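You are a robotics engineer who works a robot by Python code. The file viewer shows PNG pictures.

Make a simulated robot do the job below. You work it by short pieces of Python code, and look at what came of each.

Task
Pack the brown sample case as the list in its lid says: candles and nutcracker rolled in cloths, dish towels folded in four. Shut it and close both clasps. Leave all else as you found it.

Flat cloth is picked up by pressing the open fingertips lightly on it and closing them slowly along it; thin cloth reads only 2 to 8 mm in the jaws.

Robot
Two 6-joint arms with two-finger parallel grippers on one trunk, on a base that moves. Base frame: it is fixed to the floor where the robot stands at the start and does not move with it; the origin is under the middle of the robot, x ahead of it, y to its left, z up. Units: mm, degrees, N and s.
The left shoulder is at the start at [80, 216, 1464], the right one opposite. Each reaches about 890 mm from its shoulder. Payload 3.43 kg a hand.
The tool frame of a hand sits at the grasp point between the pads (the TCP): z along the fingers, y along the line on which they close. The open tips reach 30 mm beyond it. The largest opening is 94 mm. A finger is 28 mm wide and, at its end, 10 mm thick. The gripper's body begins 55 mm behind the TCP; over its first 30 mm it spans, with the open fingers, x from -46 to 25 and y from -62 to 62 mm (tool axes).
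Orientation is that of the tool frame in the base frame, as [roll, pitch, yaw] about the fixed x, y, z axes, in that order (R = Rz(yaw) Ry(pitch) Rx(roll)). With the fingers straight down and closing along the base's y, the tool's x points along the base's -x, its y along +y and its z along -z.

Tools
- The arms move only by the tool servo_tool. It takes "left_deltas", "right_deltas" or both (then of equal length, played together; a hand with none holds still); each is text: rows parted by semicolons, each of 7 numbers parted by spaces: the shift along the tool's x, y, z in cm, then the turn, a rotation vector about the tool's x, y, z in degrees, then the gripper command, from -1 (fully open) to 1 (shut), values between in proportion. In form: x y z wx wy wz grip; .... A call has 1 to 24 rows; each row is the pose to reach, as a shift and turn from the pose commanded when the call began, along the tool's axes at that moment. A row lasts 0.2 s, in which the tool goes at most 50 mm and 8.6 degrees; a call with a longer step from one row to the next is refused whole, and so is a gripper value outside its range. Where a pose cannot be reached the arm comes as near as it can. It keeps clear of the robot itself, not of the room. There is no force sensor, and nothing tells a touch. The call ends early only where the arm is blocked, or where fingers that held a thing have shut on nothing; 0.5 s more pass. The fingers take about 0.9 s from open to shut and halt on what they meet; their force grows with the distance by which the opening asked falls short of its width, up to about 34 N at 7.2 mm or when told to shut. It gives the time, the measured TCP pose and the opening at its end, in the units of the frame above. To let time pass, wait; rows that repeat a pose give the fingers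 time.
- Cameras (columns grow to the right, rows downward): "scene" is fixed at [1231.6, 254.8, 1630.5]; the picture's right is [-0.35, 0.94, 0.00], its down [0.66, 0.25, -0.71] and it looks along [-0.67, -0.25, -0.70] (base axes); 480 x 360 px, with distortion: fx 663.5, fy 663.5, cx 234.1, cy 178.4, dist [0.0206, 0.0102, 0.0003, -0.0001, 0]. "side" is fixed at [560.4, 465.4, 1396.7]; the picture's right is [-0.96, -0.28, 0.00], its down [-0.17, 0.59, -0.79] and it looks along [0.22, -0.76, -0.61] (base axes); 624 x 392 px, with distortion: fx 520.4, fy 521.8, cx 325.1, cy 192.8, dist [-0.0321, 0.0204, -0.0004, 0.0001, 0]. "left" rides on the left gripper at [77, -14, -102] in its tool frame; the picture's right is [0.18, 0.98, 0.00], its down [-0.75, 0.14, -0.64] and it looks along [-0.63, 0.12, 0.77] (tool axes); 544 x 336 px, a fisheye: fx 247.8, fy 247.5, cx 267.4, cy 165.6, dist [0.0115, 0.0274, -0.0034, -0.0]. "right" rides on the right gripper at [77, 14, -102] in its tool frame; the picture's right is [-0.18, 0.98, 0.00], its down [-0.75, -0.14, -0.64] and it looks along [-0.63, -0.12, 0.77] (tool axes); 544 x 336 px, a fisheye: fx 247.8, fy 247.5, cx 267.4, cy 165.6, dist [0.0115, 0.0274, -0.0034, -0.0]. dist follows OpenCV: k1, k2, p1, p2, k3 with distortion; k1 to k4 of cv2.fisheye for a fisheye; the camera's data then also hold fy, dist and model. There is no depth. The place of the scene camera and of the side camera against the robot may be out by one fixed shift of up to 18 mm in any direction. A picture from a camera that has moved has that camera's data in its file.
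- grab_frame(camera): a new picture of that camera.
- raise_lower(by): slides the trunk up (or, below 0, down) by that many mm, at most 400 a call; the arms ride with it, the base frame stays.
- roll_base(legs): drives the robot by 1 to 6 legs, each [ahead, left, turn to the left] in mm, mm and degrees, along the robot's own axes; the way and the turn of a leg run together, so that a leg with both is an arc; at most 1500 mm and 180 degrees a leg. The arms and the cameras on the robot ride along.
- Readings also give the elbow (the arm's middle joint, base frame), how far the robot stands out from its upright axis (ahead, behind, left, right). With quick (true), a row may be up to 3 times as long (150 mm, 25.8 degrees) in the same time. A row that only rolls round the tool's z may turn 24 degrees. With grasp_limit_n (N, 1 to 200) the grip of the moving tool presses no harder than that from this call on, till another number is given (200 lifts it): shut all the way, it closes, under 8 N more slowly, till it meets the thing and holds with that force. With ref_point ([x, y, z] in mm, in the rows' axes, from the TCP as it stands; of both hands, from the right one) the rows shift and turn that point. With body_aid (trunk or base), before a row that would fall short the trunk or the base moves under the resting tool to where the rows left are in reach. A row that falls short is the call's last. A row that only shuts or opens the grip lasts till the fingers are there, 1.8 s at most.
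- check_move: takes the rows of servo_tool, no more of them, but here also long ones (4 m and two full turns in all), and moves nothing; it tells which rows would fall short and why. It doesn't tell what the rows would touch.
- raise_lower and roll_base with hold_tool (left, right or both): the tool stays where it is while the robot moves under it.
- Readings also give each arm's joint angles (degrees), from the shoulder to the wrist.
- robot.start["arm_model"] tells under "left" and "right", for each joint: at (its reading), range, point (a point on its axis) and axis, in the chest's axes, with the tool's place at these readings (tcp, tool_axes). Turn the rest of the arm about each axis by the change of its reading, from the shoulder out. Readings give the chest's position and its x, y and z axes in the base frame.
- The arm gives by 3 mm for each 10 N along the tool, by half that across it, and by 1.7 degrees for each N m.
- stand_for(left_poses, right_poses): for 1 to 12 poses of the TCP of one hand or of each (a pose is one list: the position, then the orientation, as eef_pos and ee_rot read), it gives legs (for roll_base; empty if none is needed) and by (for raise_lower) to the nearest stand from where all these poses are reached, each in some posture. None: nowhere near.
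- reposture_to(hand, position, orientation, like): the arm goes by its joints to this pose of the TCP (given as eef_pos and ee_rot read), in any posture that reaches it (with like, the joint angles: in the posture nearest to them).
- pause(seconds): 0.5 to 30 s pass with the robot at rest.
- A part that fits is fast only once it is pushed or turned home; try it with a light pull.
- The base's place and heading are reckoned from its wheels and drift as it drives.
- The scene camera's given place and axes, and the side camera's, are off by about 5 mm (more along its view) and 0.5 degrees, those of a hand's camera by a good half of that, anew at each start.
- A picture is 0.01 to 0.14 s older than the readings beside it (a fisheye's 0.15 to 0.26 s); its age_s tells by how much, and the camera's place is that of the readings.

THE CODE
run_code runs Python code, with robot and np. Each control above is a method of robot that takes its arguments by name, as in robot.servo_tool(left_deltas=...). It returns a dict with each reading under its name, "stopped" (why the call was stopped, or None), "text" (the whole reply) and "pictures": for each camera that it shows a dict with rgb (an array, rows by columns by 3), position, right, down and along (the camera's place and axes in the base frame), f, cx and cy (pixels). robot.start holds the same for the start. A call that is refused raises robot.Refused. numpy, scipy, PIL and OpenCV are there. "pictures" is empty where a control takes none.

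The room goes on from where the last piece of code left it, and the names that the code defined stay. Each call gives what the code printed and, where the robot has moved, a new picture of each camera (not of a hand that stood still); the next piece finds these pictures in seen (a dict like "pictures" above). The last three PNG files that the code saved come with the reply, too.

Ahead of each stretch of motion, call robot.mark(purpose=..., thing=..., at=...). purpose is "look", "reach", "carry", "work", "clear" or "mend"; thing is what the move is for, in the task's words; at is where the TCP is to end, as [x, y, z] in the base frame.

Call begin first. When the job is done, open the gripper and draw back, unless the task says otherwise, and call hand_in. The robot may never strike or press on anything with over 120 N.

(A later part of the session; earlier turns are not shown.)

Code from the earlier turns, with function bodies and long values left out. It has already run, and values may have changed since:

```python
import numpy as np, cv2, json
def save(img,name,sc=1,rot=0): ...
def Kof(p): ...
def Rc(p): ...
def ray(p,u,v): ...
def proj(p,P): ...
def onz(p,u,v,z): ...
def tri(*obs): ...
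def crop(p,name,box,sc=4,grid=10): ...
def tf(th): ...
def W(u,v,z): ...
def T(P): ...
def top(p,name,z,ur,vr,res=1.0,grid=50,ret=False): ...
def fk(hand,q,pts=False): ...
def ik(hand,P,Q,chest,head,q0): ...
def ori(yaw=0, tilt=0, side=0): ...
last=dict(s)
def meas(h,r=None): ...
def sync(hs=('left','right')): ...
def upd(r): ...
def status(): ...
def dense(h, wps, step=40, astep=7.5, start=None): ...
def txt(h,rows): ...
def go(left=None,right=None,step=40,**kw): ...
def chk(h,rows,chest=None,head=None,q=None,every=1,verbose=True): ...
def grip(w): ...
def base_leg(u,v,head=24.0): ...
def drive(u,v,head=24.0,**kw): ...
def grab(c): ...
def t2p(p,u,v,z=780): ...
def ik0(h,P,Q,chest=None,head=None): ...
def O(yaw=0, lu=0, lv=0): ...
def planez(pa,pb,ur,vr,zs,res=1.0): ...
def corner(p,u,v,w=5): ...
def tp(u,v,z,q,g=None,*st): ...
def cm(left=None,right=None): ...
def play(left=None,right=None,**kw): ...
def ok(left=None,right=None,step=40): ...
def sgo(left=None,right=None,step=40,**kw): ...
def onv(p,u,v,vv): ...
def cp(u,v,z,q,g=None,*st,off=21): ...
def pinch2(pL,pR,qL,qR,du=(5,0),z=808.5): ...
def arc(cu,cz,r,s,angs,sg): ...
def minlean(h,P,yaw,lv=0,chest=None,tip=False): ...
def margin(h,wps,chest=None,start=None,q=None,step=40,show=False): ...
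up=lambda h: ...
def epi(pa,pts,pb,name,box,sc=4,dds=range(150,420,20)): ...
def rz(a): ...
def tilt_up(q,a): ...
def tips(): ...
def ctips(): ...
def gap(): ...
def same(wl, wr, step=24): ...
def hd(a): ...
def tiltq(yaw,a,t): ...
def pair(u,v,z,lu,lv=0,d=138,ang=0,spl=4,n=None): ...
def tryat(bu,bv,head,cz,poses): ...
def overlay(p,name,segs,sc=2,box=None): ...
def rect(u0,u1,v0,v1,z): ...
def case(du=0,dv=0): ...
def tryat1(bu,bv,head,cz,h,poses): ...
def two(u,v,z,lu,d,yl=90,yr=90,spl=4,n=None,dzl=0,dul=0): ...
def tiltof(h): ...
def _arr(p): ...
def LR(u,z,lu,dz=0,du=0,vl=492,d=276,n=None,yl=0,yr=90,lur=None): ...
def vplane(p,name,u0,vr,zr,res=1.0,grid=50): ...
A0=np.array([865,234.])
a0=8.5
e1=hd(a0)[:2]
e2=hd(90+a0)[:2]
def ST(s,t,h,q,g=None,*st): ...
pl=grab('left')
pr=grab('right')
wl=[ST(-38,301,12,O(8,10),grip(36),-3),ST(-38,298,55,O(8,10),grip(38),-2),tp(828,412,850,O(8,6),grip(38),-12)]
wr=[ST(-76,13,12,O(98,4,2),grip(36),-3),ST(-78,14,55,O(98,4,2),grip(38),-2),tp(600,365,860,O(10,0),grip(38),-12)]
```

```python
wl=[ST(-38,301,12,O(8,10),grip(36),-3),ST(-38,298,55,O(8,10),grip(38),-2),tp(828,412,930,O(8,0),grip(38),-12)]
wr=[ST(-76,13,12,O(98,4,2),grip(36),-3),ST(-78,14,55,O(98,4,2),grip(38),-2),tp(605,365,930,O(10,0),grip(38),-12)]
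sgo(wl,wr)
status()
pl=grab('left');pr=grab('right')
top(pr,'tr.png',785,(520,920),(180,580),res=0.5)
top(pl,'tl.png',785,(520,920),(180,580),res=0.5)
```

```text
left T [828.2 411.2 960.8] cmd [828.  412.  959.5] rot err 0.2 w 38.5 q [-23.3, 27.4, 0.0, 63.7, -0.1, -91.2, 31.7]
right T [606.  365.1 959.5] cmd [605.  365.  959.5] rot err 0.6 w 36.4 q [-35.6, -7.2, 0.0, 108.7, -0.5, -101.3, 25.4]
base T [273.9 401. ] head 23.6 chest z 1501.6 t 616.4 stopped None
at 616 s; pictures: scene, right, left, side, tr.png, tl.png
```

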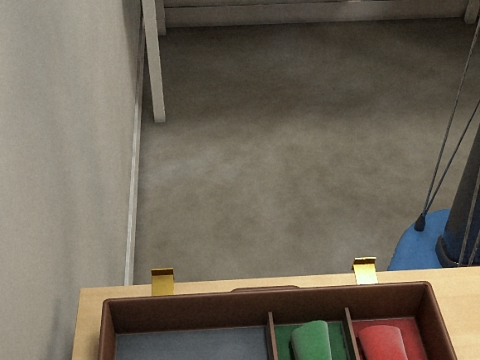

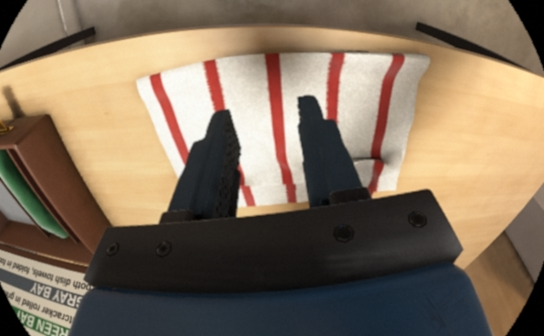

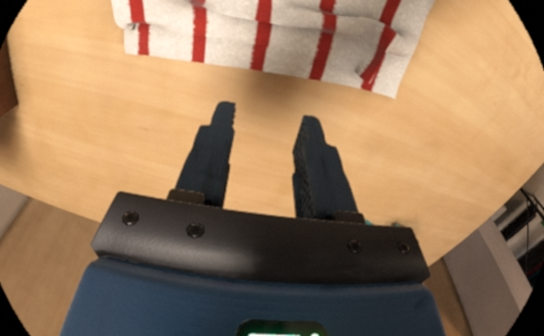

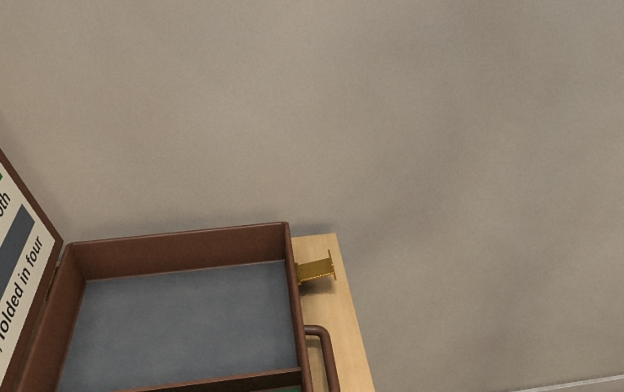

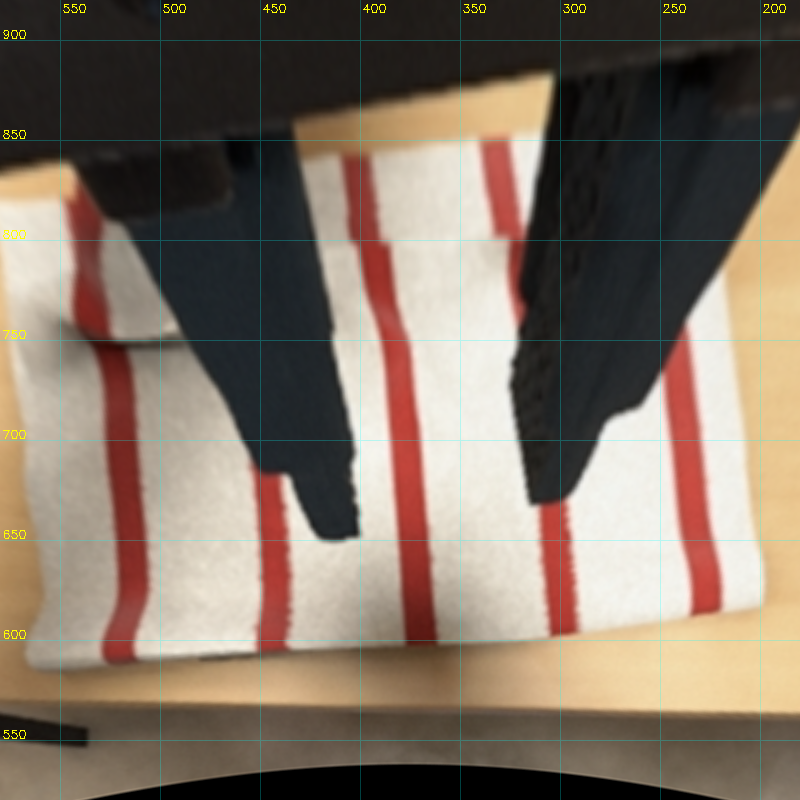

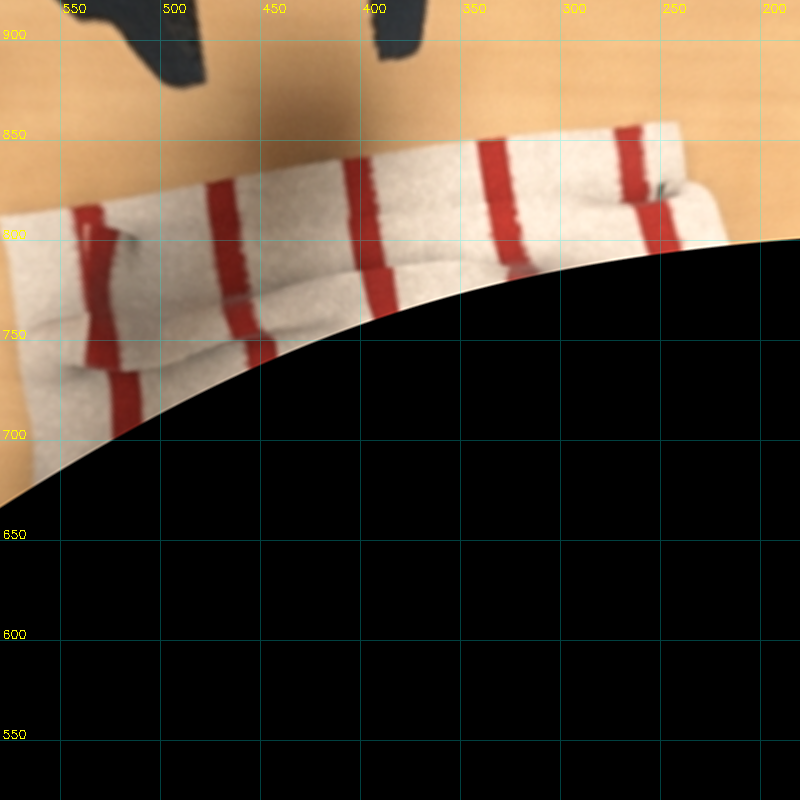

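```python
def NO(v,z,lul=15,lur=0,lv=0,ul=925,ur=703,yaw=0,n=None,dz=0):
    st=() if n is None else (-n,)
    return tp(ul,v,z,O(yaw,lul,lv),None,*st),tp(ur,v,z+dz,O(yaw,lur,lv),None,*st)
for bu,bv,hdg,cz in [(340,-55,24,1420),(360,-55,24,1400),(340,-55,8,1420)]:
    print(bu,bv,hdg,cz)
    tryat(bu,bv,hdg,cz,[NO(-300,1065,25,20),NO(-405,975,20,15),NO(-330,890,10,5),NO(-235,800,5,0)])
```

```text
340 -55 24 1420
[ 913. -300. 1092.] [(0.0, [-49, 50, 57, -18, -90, 46]), (27.2, [9, -11, 147, 4, -115, -7])]
[ 915. -405. 1003.] [(52.3, [-53, 66, 12, -17, -62, 58]), (0.0, [31, -9, 133, 8, -110, -28])]
[ 920. -330.  919.] [(49.5, [-46, 60, 12, -8, -61, 49]), (0.0, [13, -12, 121, 1, -104, -13])]
[ 922. -235.  829.] [(47.0, [-39, 52, 12, -4, -56, 41]), (0.0, [-7, -11, 104, 0, -93, 7])]
360 -55 24 1400
[ 913. -300. 1092.] [(0.0, [-50, 49, 64, -19, -96, 45]), (54.3, [10, -11, 147, 4, -115, -7])]
[ 915. -405. 1003.] [(37.3, [-54, 67, 12, -17, -65, 59]), (0.0, [34, -10, 138, 9, -115, -29])]
[ 920. -330.  919.] [(31.6, [-48, 61, 12, -8, -64, 50]), (0.0, [14, -15, 127, 1, -107, -14])]
[ 922. -235.  829.] [(26.1, [-40, 53, 12, -4, -59, 42]), (0.0, [-7, -14, 110, 0, -96, 7])]
340 -55 8 1420
[ 913. -300. 1092.] [(0.0, [-35, 39, 78, -20, -101, 44]), (21.1, [-12, -3, 141, 2, -115, -3])]
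[ 915. -405. 1003.] [(5.0, [-40, 65, 12, -18, -66, 61]), (0.0, [7, -2, 125, 6, -110, -20])]
[ 920. -330.  919.] [(1.7, [-32, 58, 12, -8, -64, 52]), (0.0, [-8, -3, 112, 1, -104, -8])]
[ 922. -235.  829.] [(0.4, [-25, 50, 12, -4, -58, 42]), (0.0, [-24, -1, 94, 0, -93, 8])]
at 616 s; pictures: none, as the robot has not moved
```

```python
print([ (k,v) for k,v in last.items() if 'out' in k or 'elbow' in k])
for bu,bv,hdg,cz in [(340,-55,4,1390),(330,-55,2,1390)]:
    print(bu,bv,hdg,cz)
    tryat(bu,bv,hdg,cz,[NO(-405,960,22,20,ul=928),NO(-330,890,16,10,ul=928),NO(-235,800,12,4,ul=928),NO(-235,800,12,4,-15,ul=928)])
    tryat(bu,bv,hdg,cz+85,[NO(-405,1045,22,20,ul=928)])
```

```text
[('left_elbow', [272.0, 710.0, 1197.0]), ('right_elbow', [240.0, 306.0, 1138.0]), ('stands out', [610.0, 400.0, 380.0, 370.0]), ("left joints allow a turn about the tool's z of", [200.0, -140.0]), ("right joints allow a turn about the tool's z of", [140.0, -190.0]), ('right hand out of reach, approached as far as the arm can', "row 5 (row 5: the arm would meet the robot's body; short by 9.0 mm and 2.0 degrees)")]
340 -55 4 1390
[ 917. -405.  987.] [(0.0, [-36, 54, 37, -18, -79, 58]), (0.0, [4, -2, 127, 8, -107, -20])]
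[ 920. -330.  918.] [(0.0, [-30, 42, 50, -12, -81, 51]), (0.0, [-12, -3, 117, 2, -104, -8])]
[ 922. -235.  829.] [(0.0, [-22, 31, 53, -8, -76, 44]), (0.0, [-28, -1, 99, 0, -94, 8])]
[ 922. -227.  828.] [(0.0, [-17, 23, 64, 5, -69, 34]), (0.0, [-37, 1, 95, -16, -97, 16])]
[ 917. -405. 1072.] [(0.0, [-36, 54, 37, -18, -79, 58]), (0.0, [4, -2, 127, 8, -107, -20])]
330 -55 2 1390
[ 917. -405.  987.] [(0.0, [-34, 54, 38, -18, -80, 57]), (0.0, [0, 1, 124, 8, -106, -19])]
[ 920. -330.  918.] [(0.0, [-28, 42, 50, -12, -81, 50]), (0.0, [-14, 0, 114, 1, -104, -8])]
[ 922. -235.  829.] [(0.0, [-20, 31, 54, -8, -76, 43]), (0.0, [-29, 2, 96, 0, -94, 7])]
[ 922. -227.  828.] [(0.0, [-14, 23, 64, 6, -69, 34]), (0.0, [-38, 4, 92, -16, -96, 15])]
[ 917. -405. 1072.] [(0.0, [-34, 54, 38, -18, -80, 57]), (0.0, [0, 1, 124, 8, -106, -19])]
at 616 s; pictures: none, as the robot has not moved
```

```python
upd(robot.raise_lower(by=-112)); sync()
qn=O(8.5); qo=O(7)
sgo([tp(829,407,802,qn,grip(39),-2)],[tp(606,379,806,qo,grip(39),-2)])
status()
pl=grab('left');pr=grab('right')
top(pr,'tr.png',790,(520,720),(280,480),res=0.25,grid=20)
top(pl,'tl.png',784,(740,940),(310,510),res=0.25,grid=20)
```

```text
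left T [829.6 406.9 831.5] cmd [829.  407.  831.5] rot err 0.4 w 38.5 q [-23.5, 28.3, 0.0, 59.0, 0.4, -87.3, 32.3]
right T [606.2 379.  834.5] cmd [606.  379.  835.5] rot err 0.2 w 39.4 q [-37.4, -5.9, 0.0, 105.1, 0.0, -99.2, 30.2]
base T [273.9 401. ] head 23.6 chest z 1389.6 t 619.3 stopped None
at 619 s; pictures: scene, right, left, side, tr.png, tl.png
```

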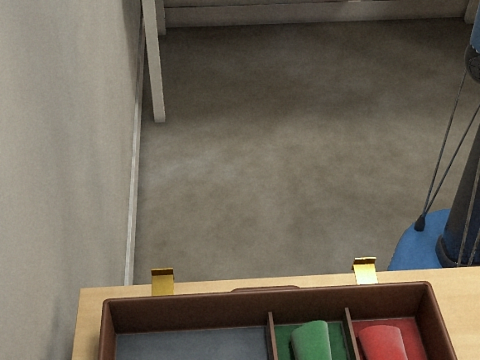

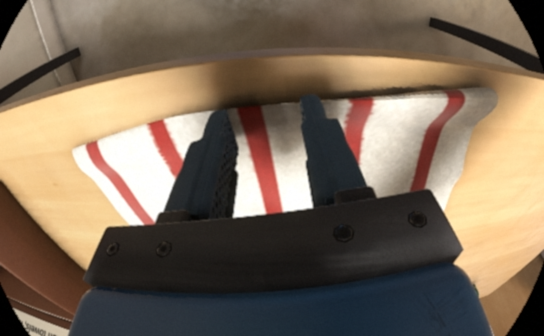

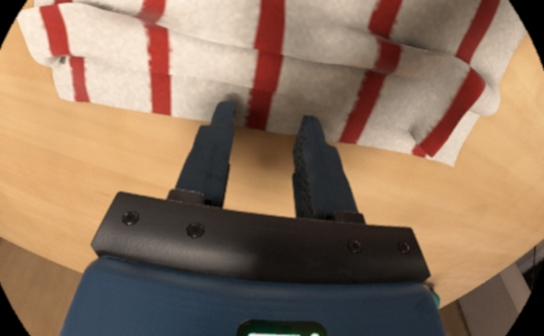

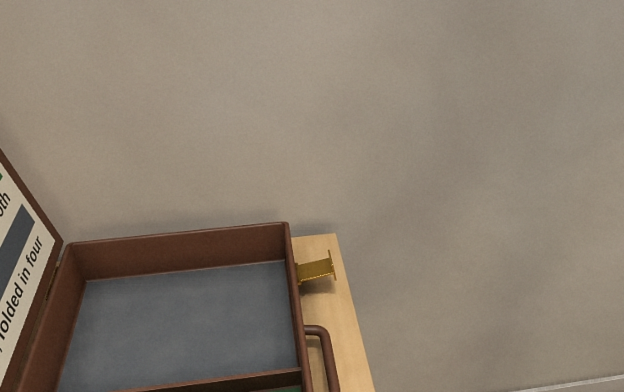

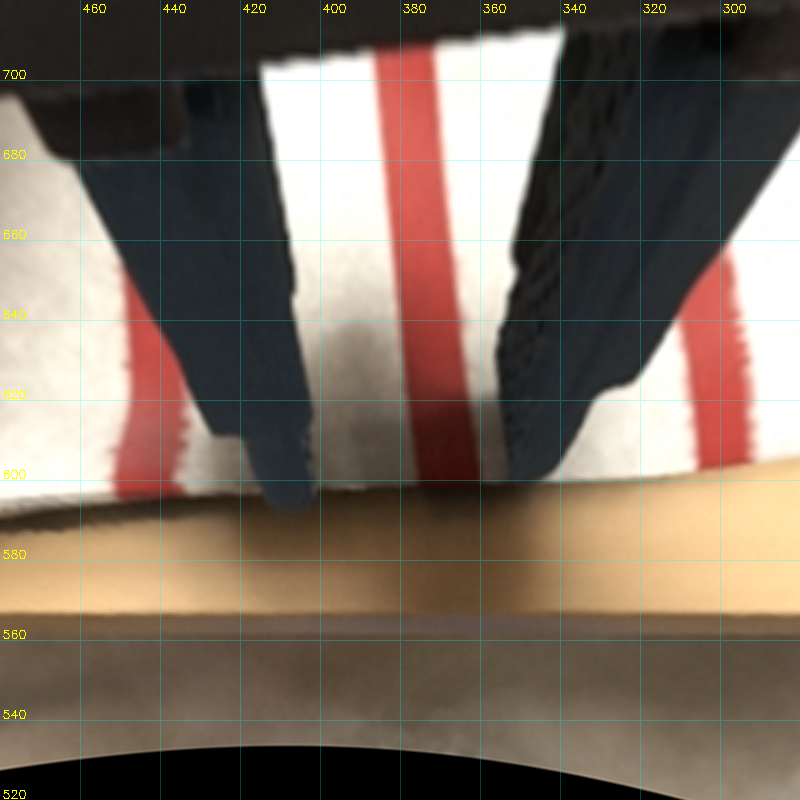

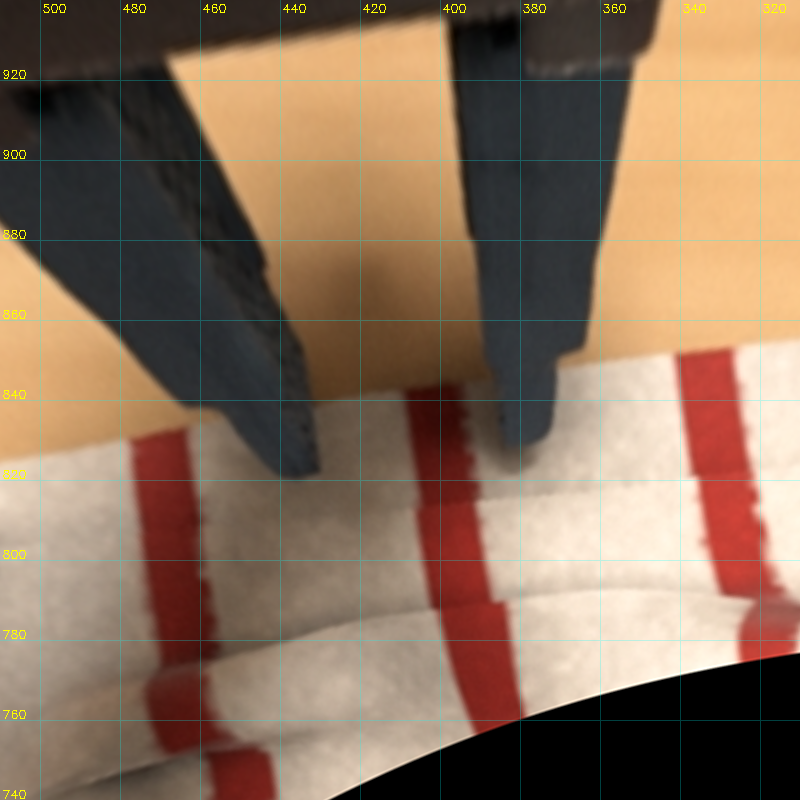

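```python
robot.mark(purpose='work',thing='white dish towel, pinch the centre line',at=[float(x) for x in W(831,407,810)])
wl=[tp(831,407,786,qn,grip(39),-1),tp(831,407,778.0,qn,grip(39),-2),(None,None,grip(39),-1),(None,None,1.0,-8),(None,None,1.0,-2)]
wr=[tp(608,378,789,qo,grip(39),-1),tp(608,378,780.3,qo,grip(39),-2),(None,None,grip(39),-1),(None,None,1.0,-8),(None,None,1.0,-2)]
sgo(wl,wr)
status(); gap()
pl=grab('left');pr=grab('right')
top(pr,'tr.png',790,(520,720),(280,480),res=0.25,grid=20)
top(pl,'tl.png',784,(740,940),(310,510),res=0.25,grid=20)
```

```text
left T [831.7 406.4 812. ] cmd [831.  407.  807.5] rot err 0.4 w 0.0 q [-23.5, 29.6, 0.0, 53.2, 0.1, -82.5, 32.5]
right T [608.3 378.4 811.8] cmd [608.  378.  809.8] rot err 0.6 w 5.0 q [-36.9, -5.9, 0.0, 100.9, 0.1, -94.6, 29.8]
base T [273.9 401. ] head 23.6 chest z 1389.7 t 630.2 stopped None
at 630 s; pictures: scene, right, left, side, tr.png, tl.png
```

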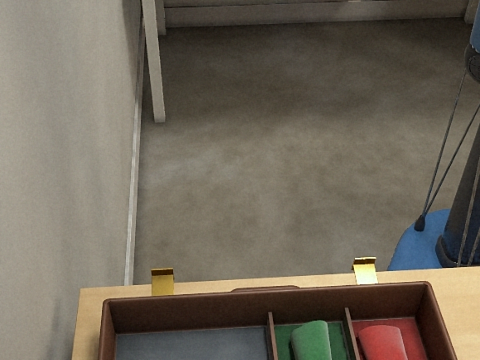

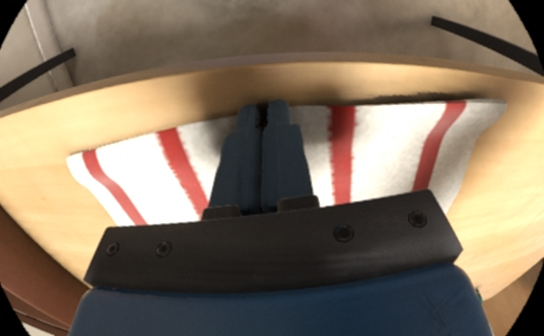

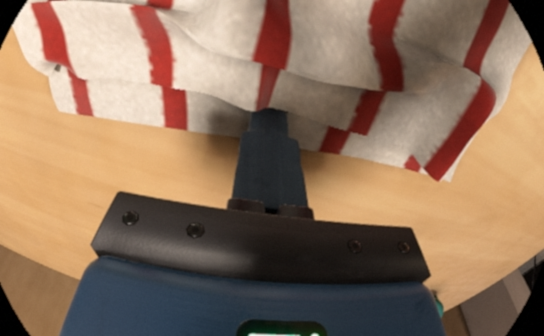

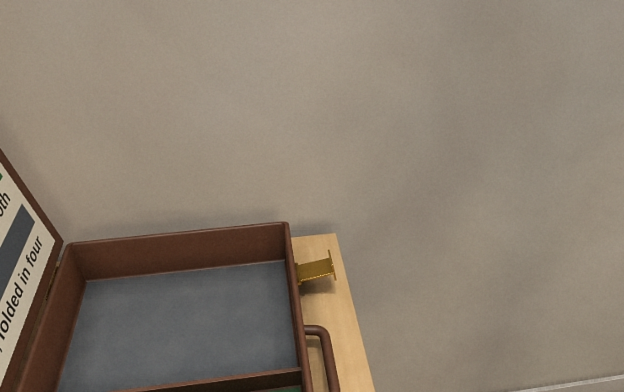

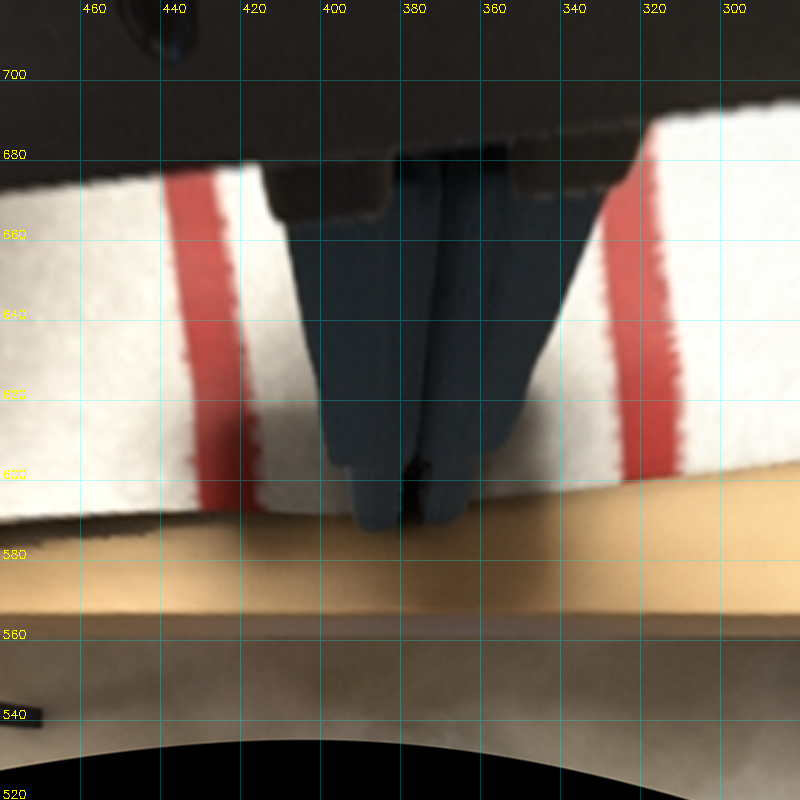

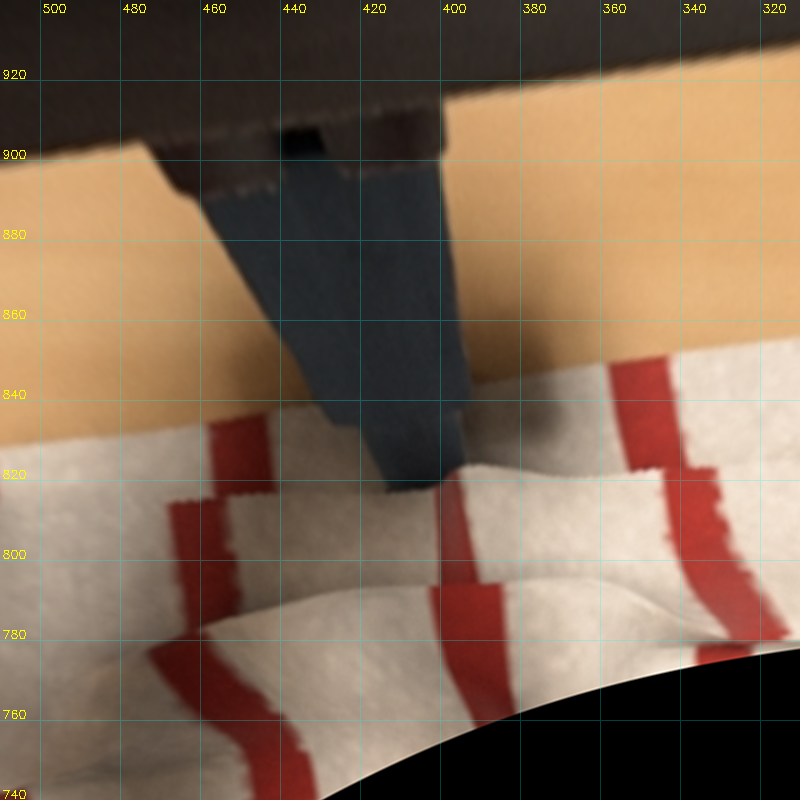

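```python
robot.mark(purpose='work',thing='white dish towel, second fold: lift by the centre line',at=[float(x) for x in W(831,407,845)])
sgo([tp(832,407,815,qn,1.0,-3)],[tp(608,378,815,qo,1.0,-3)])
status(); gap()
pl=grab('left');pr=grab('right')
crop(pl,'cl.png',(170,30,370,190),sc=4)
```

```text
left T [832.6 407.5 844.3] cmd [832.  407.  844.5] rot err 0.3 w 0.0 q [-23.4, 28.3, 0.0, 61.5, 0.0, -89.5, 32.4]
right T [608.4 377.6 844. ] cmd [608.  378.  844.5] rot err 0.4 w 5.0 q [-36.8, -5.7, 0.0, 106.6, 0.3, -100.9, 29.7]
base T [273.9 401. ] head 23.6 chest z 1389.6 t 631.3 stopped None
at 631 s; pictures: scene, right, left, side, cl.png
```

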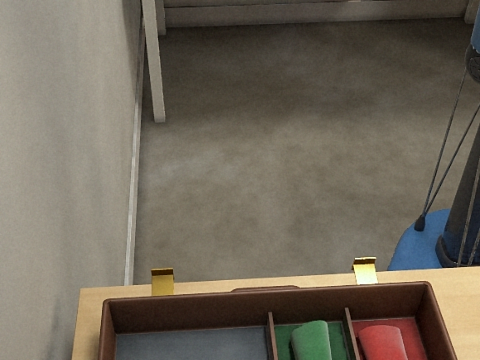

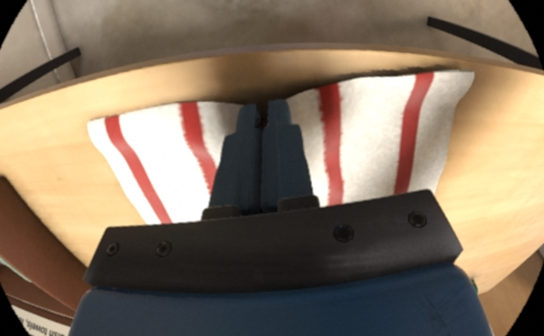

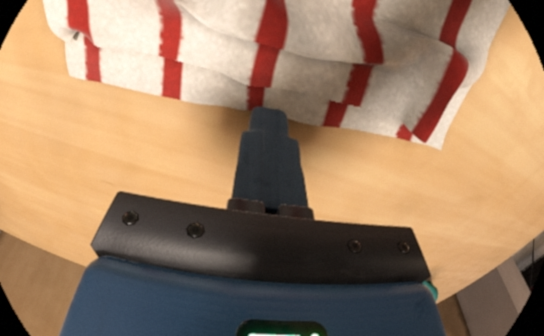

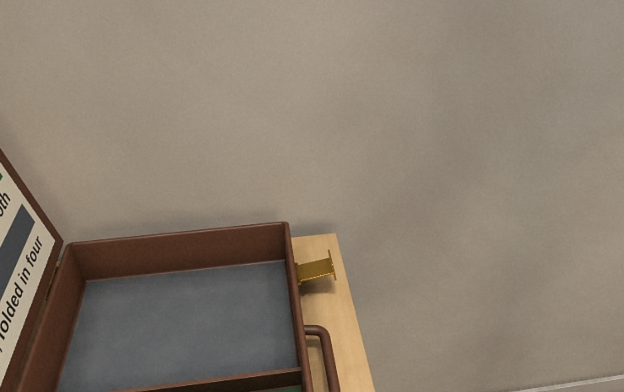

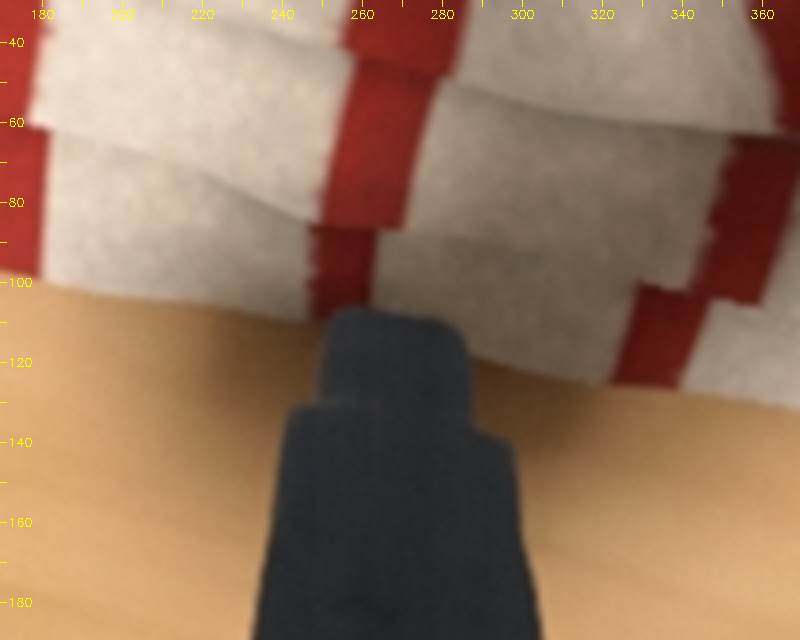

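```python
pl=grab('left')
top(pl,'tl.png',784,(700,940),(220,600),res=0.4,grid=20)
```

```text
at 631 s; pictures: tl.png
```

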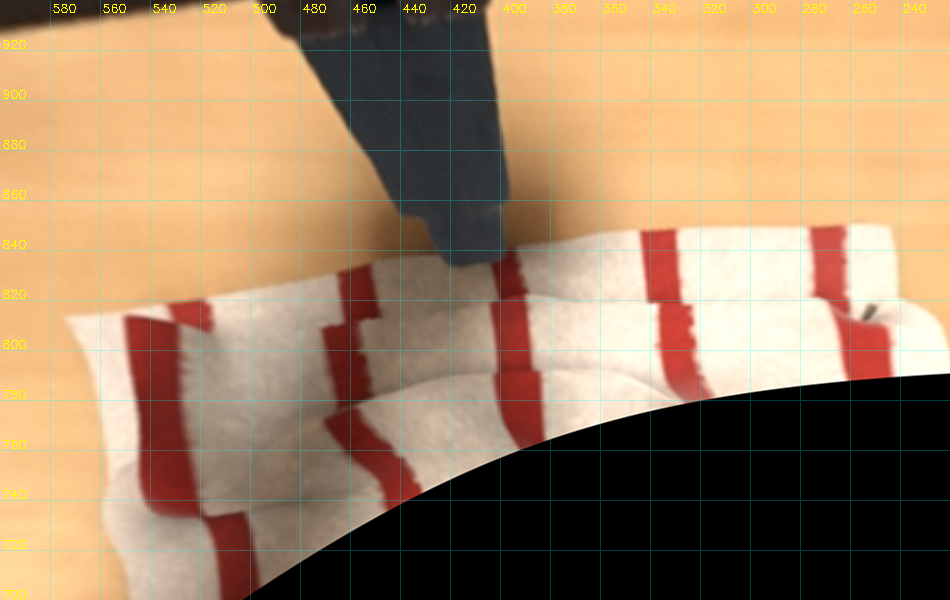

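```python
robot.mark(purpose='mend',thing='white dish towel, pinch the far end of the centre line again',at=[float(x) for x in W(830,404,810)])
wl=[tp(831,404,808,qn,grip(58),-3),tp(831,404,786,qn,grip(58),-2),tp(831,404,778.4,qn,grip(58),-2),(None,None,grip(58),-1),(None,None,1.0,-10),(None,None,1.0,-2)]
sgo(wl,None)
status(); gap()
pl=grab('left')
crop(pl,'cl.png',(170,30,370,190),sc=4)
```

```text
left T [832.1 403.  812.5] cmd [831.  404.  807.9] rot err 0.4 w 7.3 q [-23.7, 30.1, 0.0, 52.5, 0.2, -82.3, 32.6]
right T [607.4 377.6 844.1] cmd [608.  378.  844.5] rot err 0.3 w 5.0 q [-36.8, -5.7, 0.0, 106.5, 0.3, -100.8, 29.7]
base T [273.9 401. ] head 23.6 chest z 1389.7 t 642.3 stopped None
at 642 s; pictures: scene, left, side, cl.png
```

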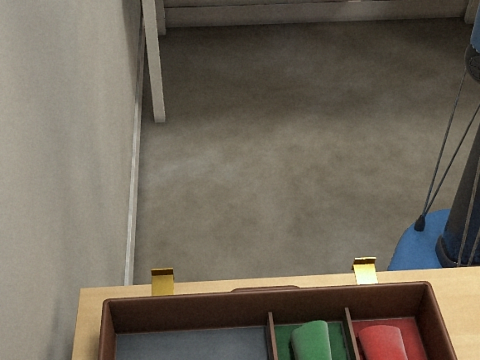

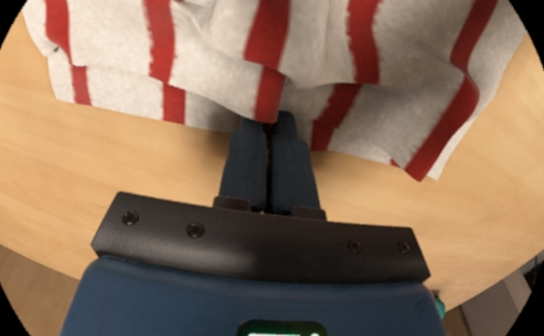

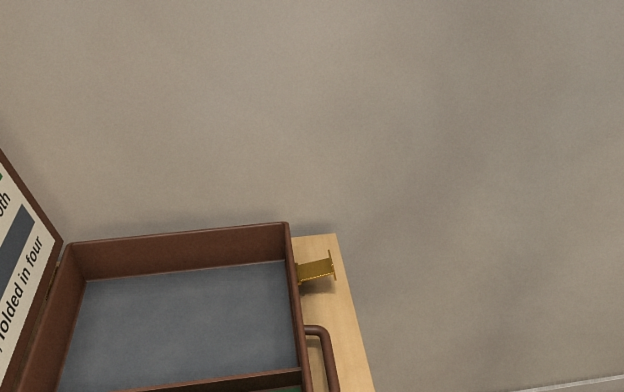

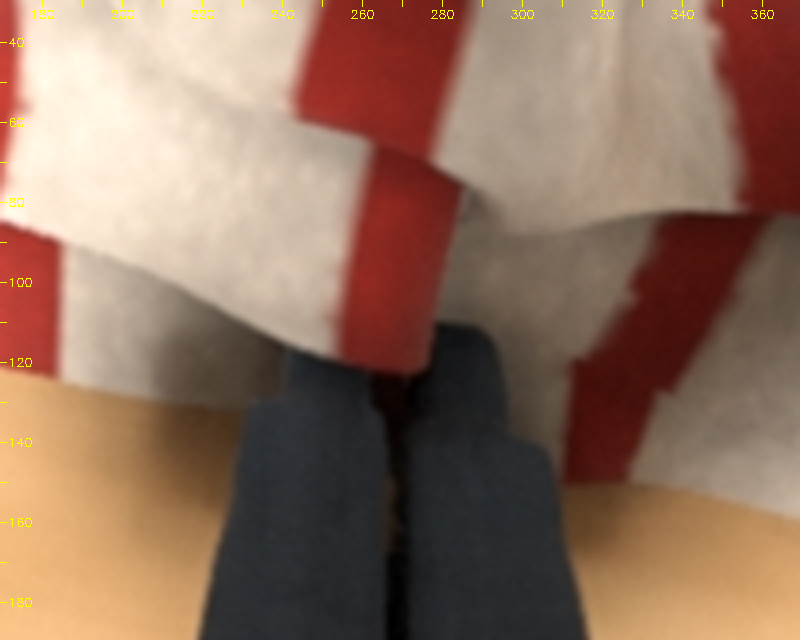

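```python
robot.mark(purpose='work',thing='white dish towel, second fold: lift by the centre line',at=[float(x) for x in W(832,404,930)])
wl,wr=same([tp(832,404,815,qn,1.0),tp(833,402,900,O(6.5,8),1.0)],[tp(608,378,820,qo,1.0),tp(608,378,900,O(6.5,5),1.0)],step=18)
sgo(wl,wr)
status(); gap()
pl=grab('left');pr=grab('right')
```

```text
left T [828.9 402.3 929.4] cmd [828.9 402.  929.2] rot err 0.1 w 2.9 q [-25.5, 24.0, 0.0, 83.2, -3.6, -100.0, 31.7]
right T [605.5 377.8 928.7] cmd [605.4 378.  929.4] rot err 0.4 w 5.0 q [-39.1, -5.3, 0.0, 121.7, -3.0, -112.5, 31.2]
base T [273.9 401. ] head 23.6 chest z 1389.5 t 644.4 stopped None
at 645 s; pictures: scene, right, left, side
```

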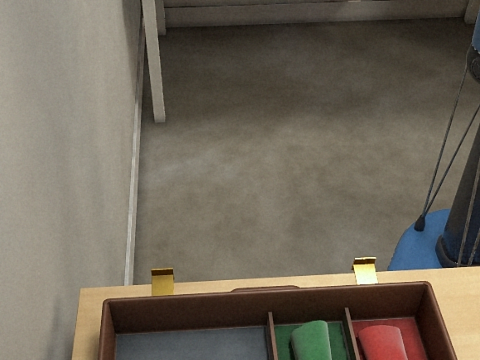

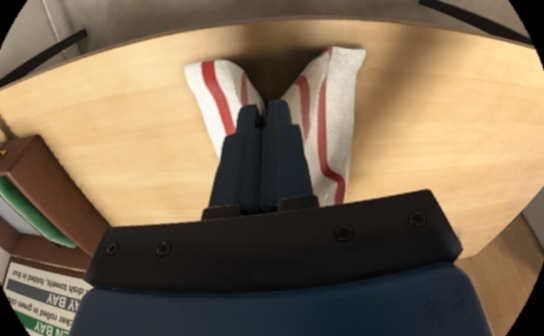

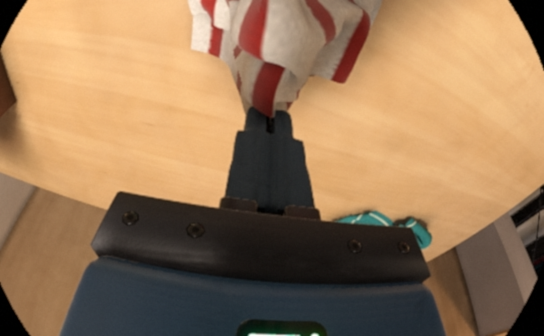

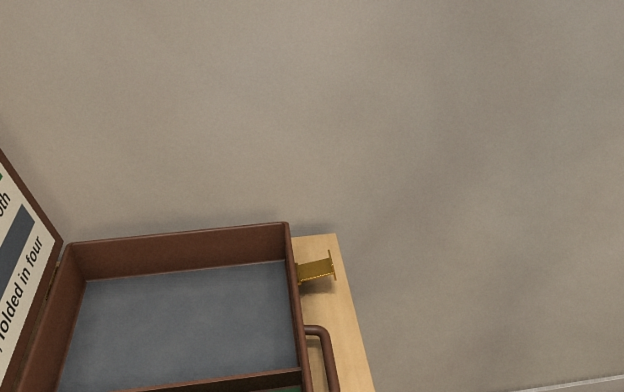

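```python
robot.mark(purpose='carry',thing='white dish towel, folded in four, to the gray bay',at=[float(x) for x in W(850,390,1070)])
upd(robot.raise_lower(by=110)); sync()
wl,wr=same([tp(862,392,1045,O(3,20),1.0)],[tp(636,380,1045,O(3,20),1.0)],step=14)
sgo(wl,wr)
robot.pause(seconds=0.5)
status(); gap()
pl=grab('left');pr=grab('right')
crop(pl,'cl.png',(170,0,370,150),sc=4)
crop(pr,'cr.png',(170,0,370,220),sc=4)
```

```text
left T [ 851.6  392.  1073.7] cmd [ 851.9  392.  1072.7] rot err 0.2 w 2.9 q [-27.5, 22.8, 0.0, 89.5, -9.1, -94.2, 28.8]
right T [ 625.8  380.3 1073. ] cmd [ 625.9  380.  1072.7] rot err 0.2 w 5.0 q [-43.9, -7.6, 0.0, 128.2, -14.2, -105.3, 34.8]
base T [273.9 401. ] head 23.6 chest z 1499.9 t 649.0 stopped None
at 650 s; pictures: scene, right, left, side, cl.png, cr.png
```

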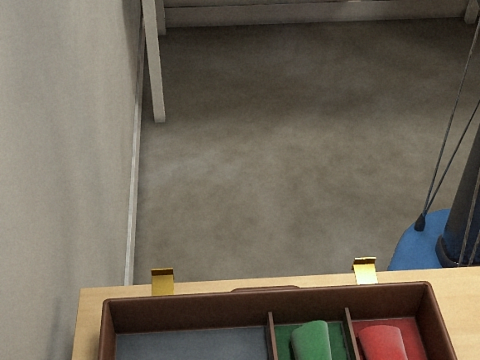

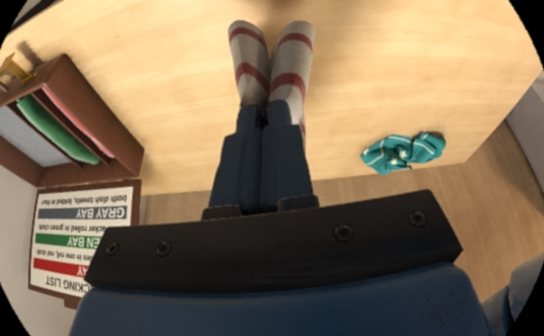

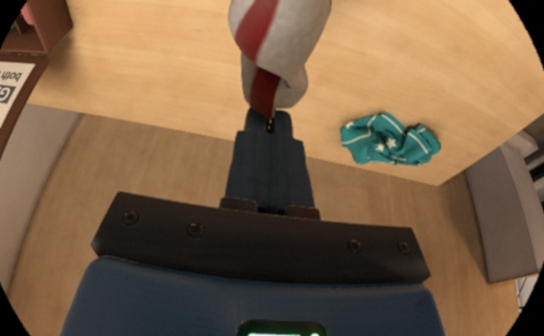

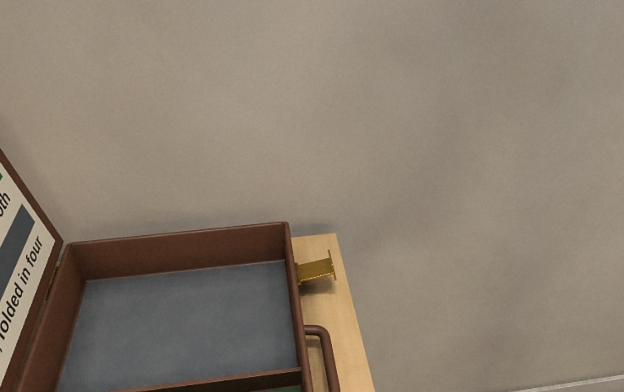

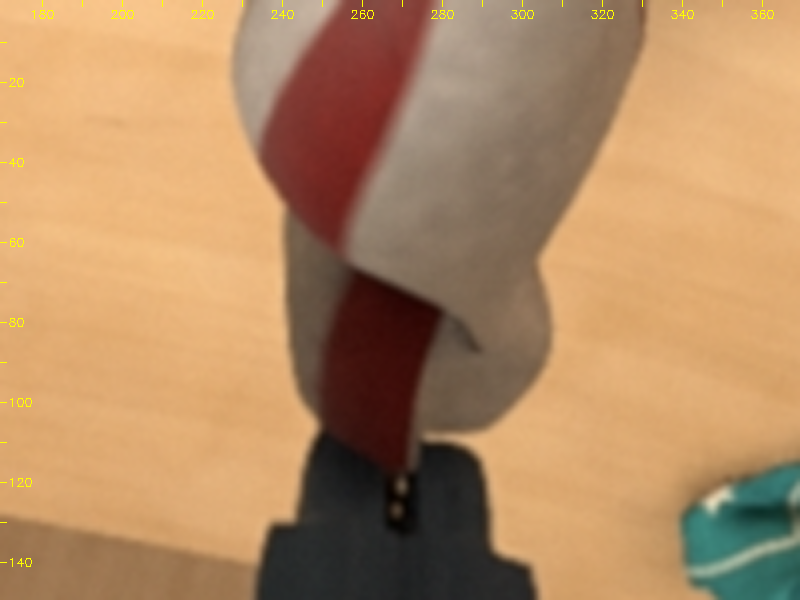

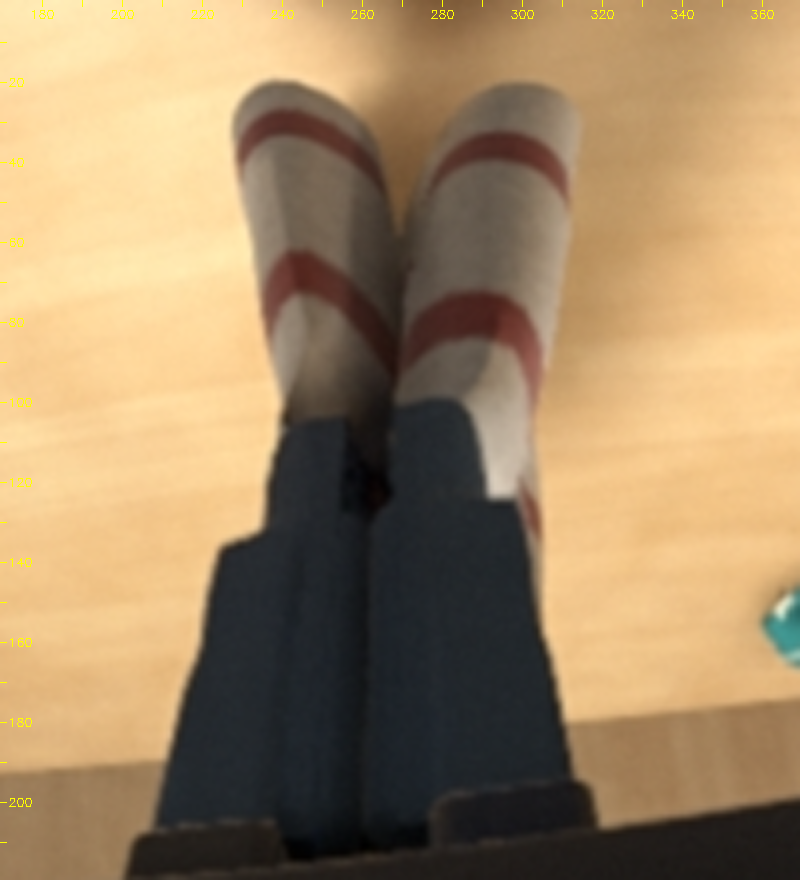

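```python
robot.mark(purpose='carry',thing='white dish towel, folded in four, to the gray bay',at=[float(x) for x in W(918,-340,1090)])
wl,wr=same([tp(866,392,1064,O(5,20),1.0)],[tp(638,372,1064,O(5,20),1.0)],step=14)
sgo(wl,wr)
drive(340,-55,4)
status(); print(tips()); print(last['stands out'])
pl=grab('left');pr=grab('right')
top(pr,'tr.png',868,(560,1060),(-520,80),res=0.75)
top(pl,'tl.png',868,(560,1060),(-520,80),res=0.75)
```

```text
left T [ 895.1 -232.9 1092.8] cmd [ 895.1 -232.9 1092.8] rot err 0.0 w 2.9 q [-27.2, 24.3, 0.0, 90.6, -9.0, -96.9, 29.9]
right T [ 672.5 -177.4 1092.7] cmd [ 672.5 -177.4 1092.7] rot err 0.0 w 4.8 q [-42.5, -7.1, 0.0, 131.5, -14.1, -108.3, 30.7]
base T [350.8 -37.1] head 4.6 chest z 1500.0 t 654.1 stopped None
[array([ 904.5450788 , -236.33042404, 1065.0801296 ]), array([ 682.26602295, -180.69881669, 1065.06382483])]
[610.0, 400.0, 370.0, 330.0]
at 655 s; pictures: scene, right, left, side, tr.png, tl.png
```

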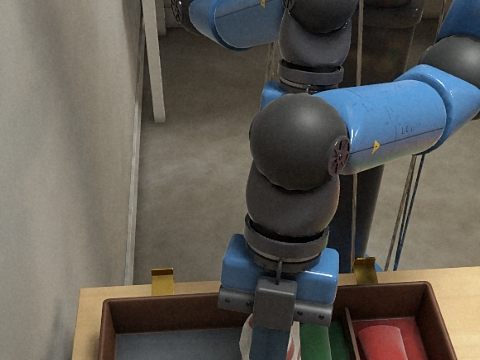

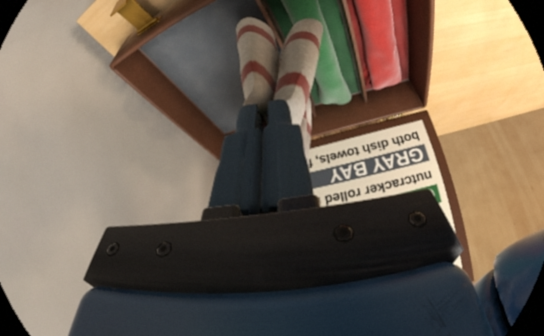

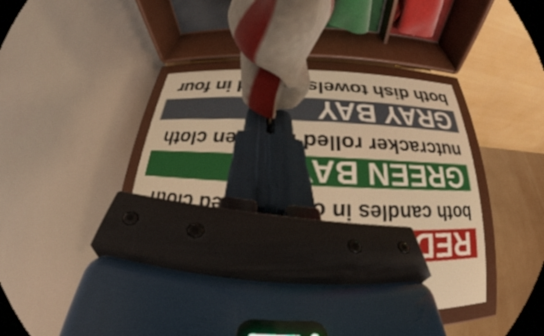

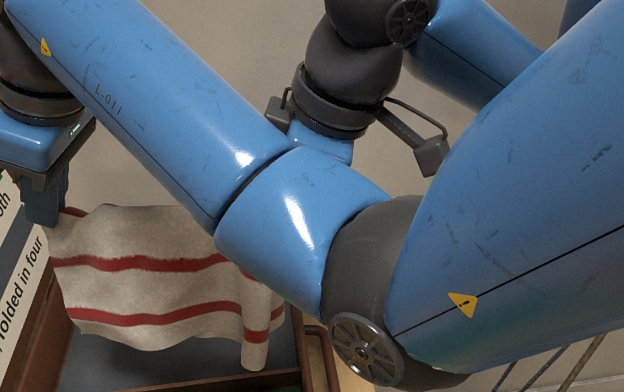

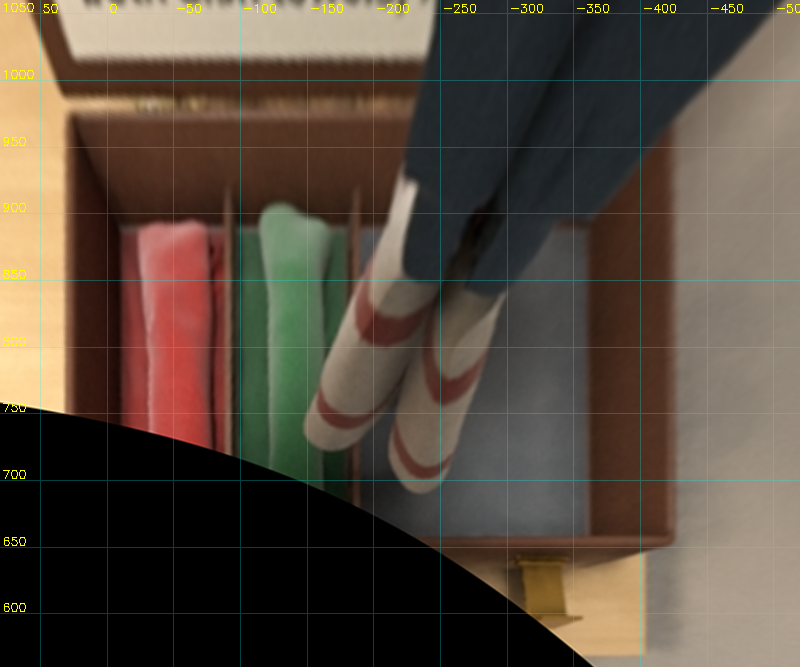

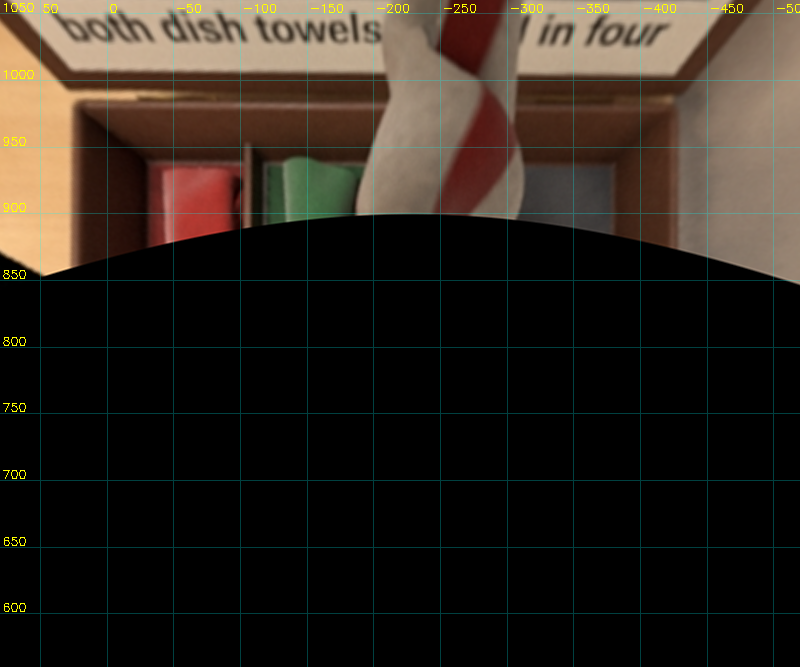

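```python
robot.mark(purpose='carry',thing='white dish towel, into the gray bay',at=[float(x) for x in W(915,-390,995)])
def NO(v,z,lul=15,lur=0,lv=0,ul=927,ur=699,yaw=0,n=None,dz=0):
    st=() if n is None else (-n,)
    return tp(ul,v,z,O(yaw,lul,lv),None,*st),tp(ur,v,z+dz,O(yaw,lur,lv),None,*st)
P=[NO(-368,1062,22,22)]
wl,wr=same([p[0] for p in P],[p[1] for p in P],step=22)
sgo(wl,wr)
upd(robot.raise_lower(by=-90)); sync()
status(); print(tips()); print(last['stands out'])
pl=grab('left');pr=grab('right');ps=grab('side')
crop(ps,'cs.png',(0,130,340,392),sc=3,grid=20)
```

```text
left T [ 916.3 -371.8  999.4] cmd [ 916.3 -371.8  999.4] rot err 0.0 w 2.9 q [-36.7, 49.4, 0.0, 44.9, -18.4, -82.2, 56.6]
right T [ 688.3 -371.5  998.6] cmd [ 688.3 -371.5  998.6] rot err 0.0 w 4.8 q [2.9, -6.4, 0.0, 129.7, 8.5, -102.9, -18.8]
base T [350.8 -37.1] head 4.6 chest z 1410.2 t 660.5 stopped None
[array([ 927.33040431, -371.76642525,  972.04824293]), array([ 699.26952293, -371.41377561,  971.20983498])]
[670.0, 400.0, 370.0, 330.0]
at 661 s; pictures: scene, right, left, side, cs.png
```

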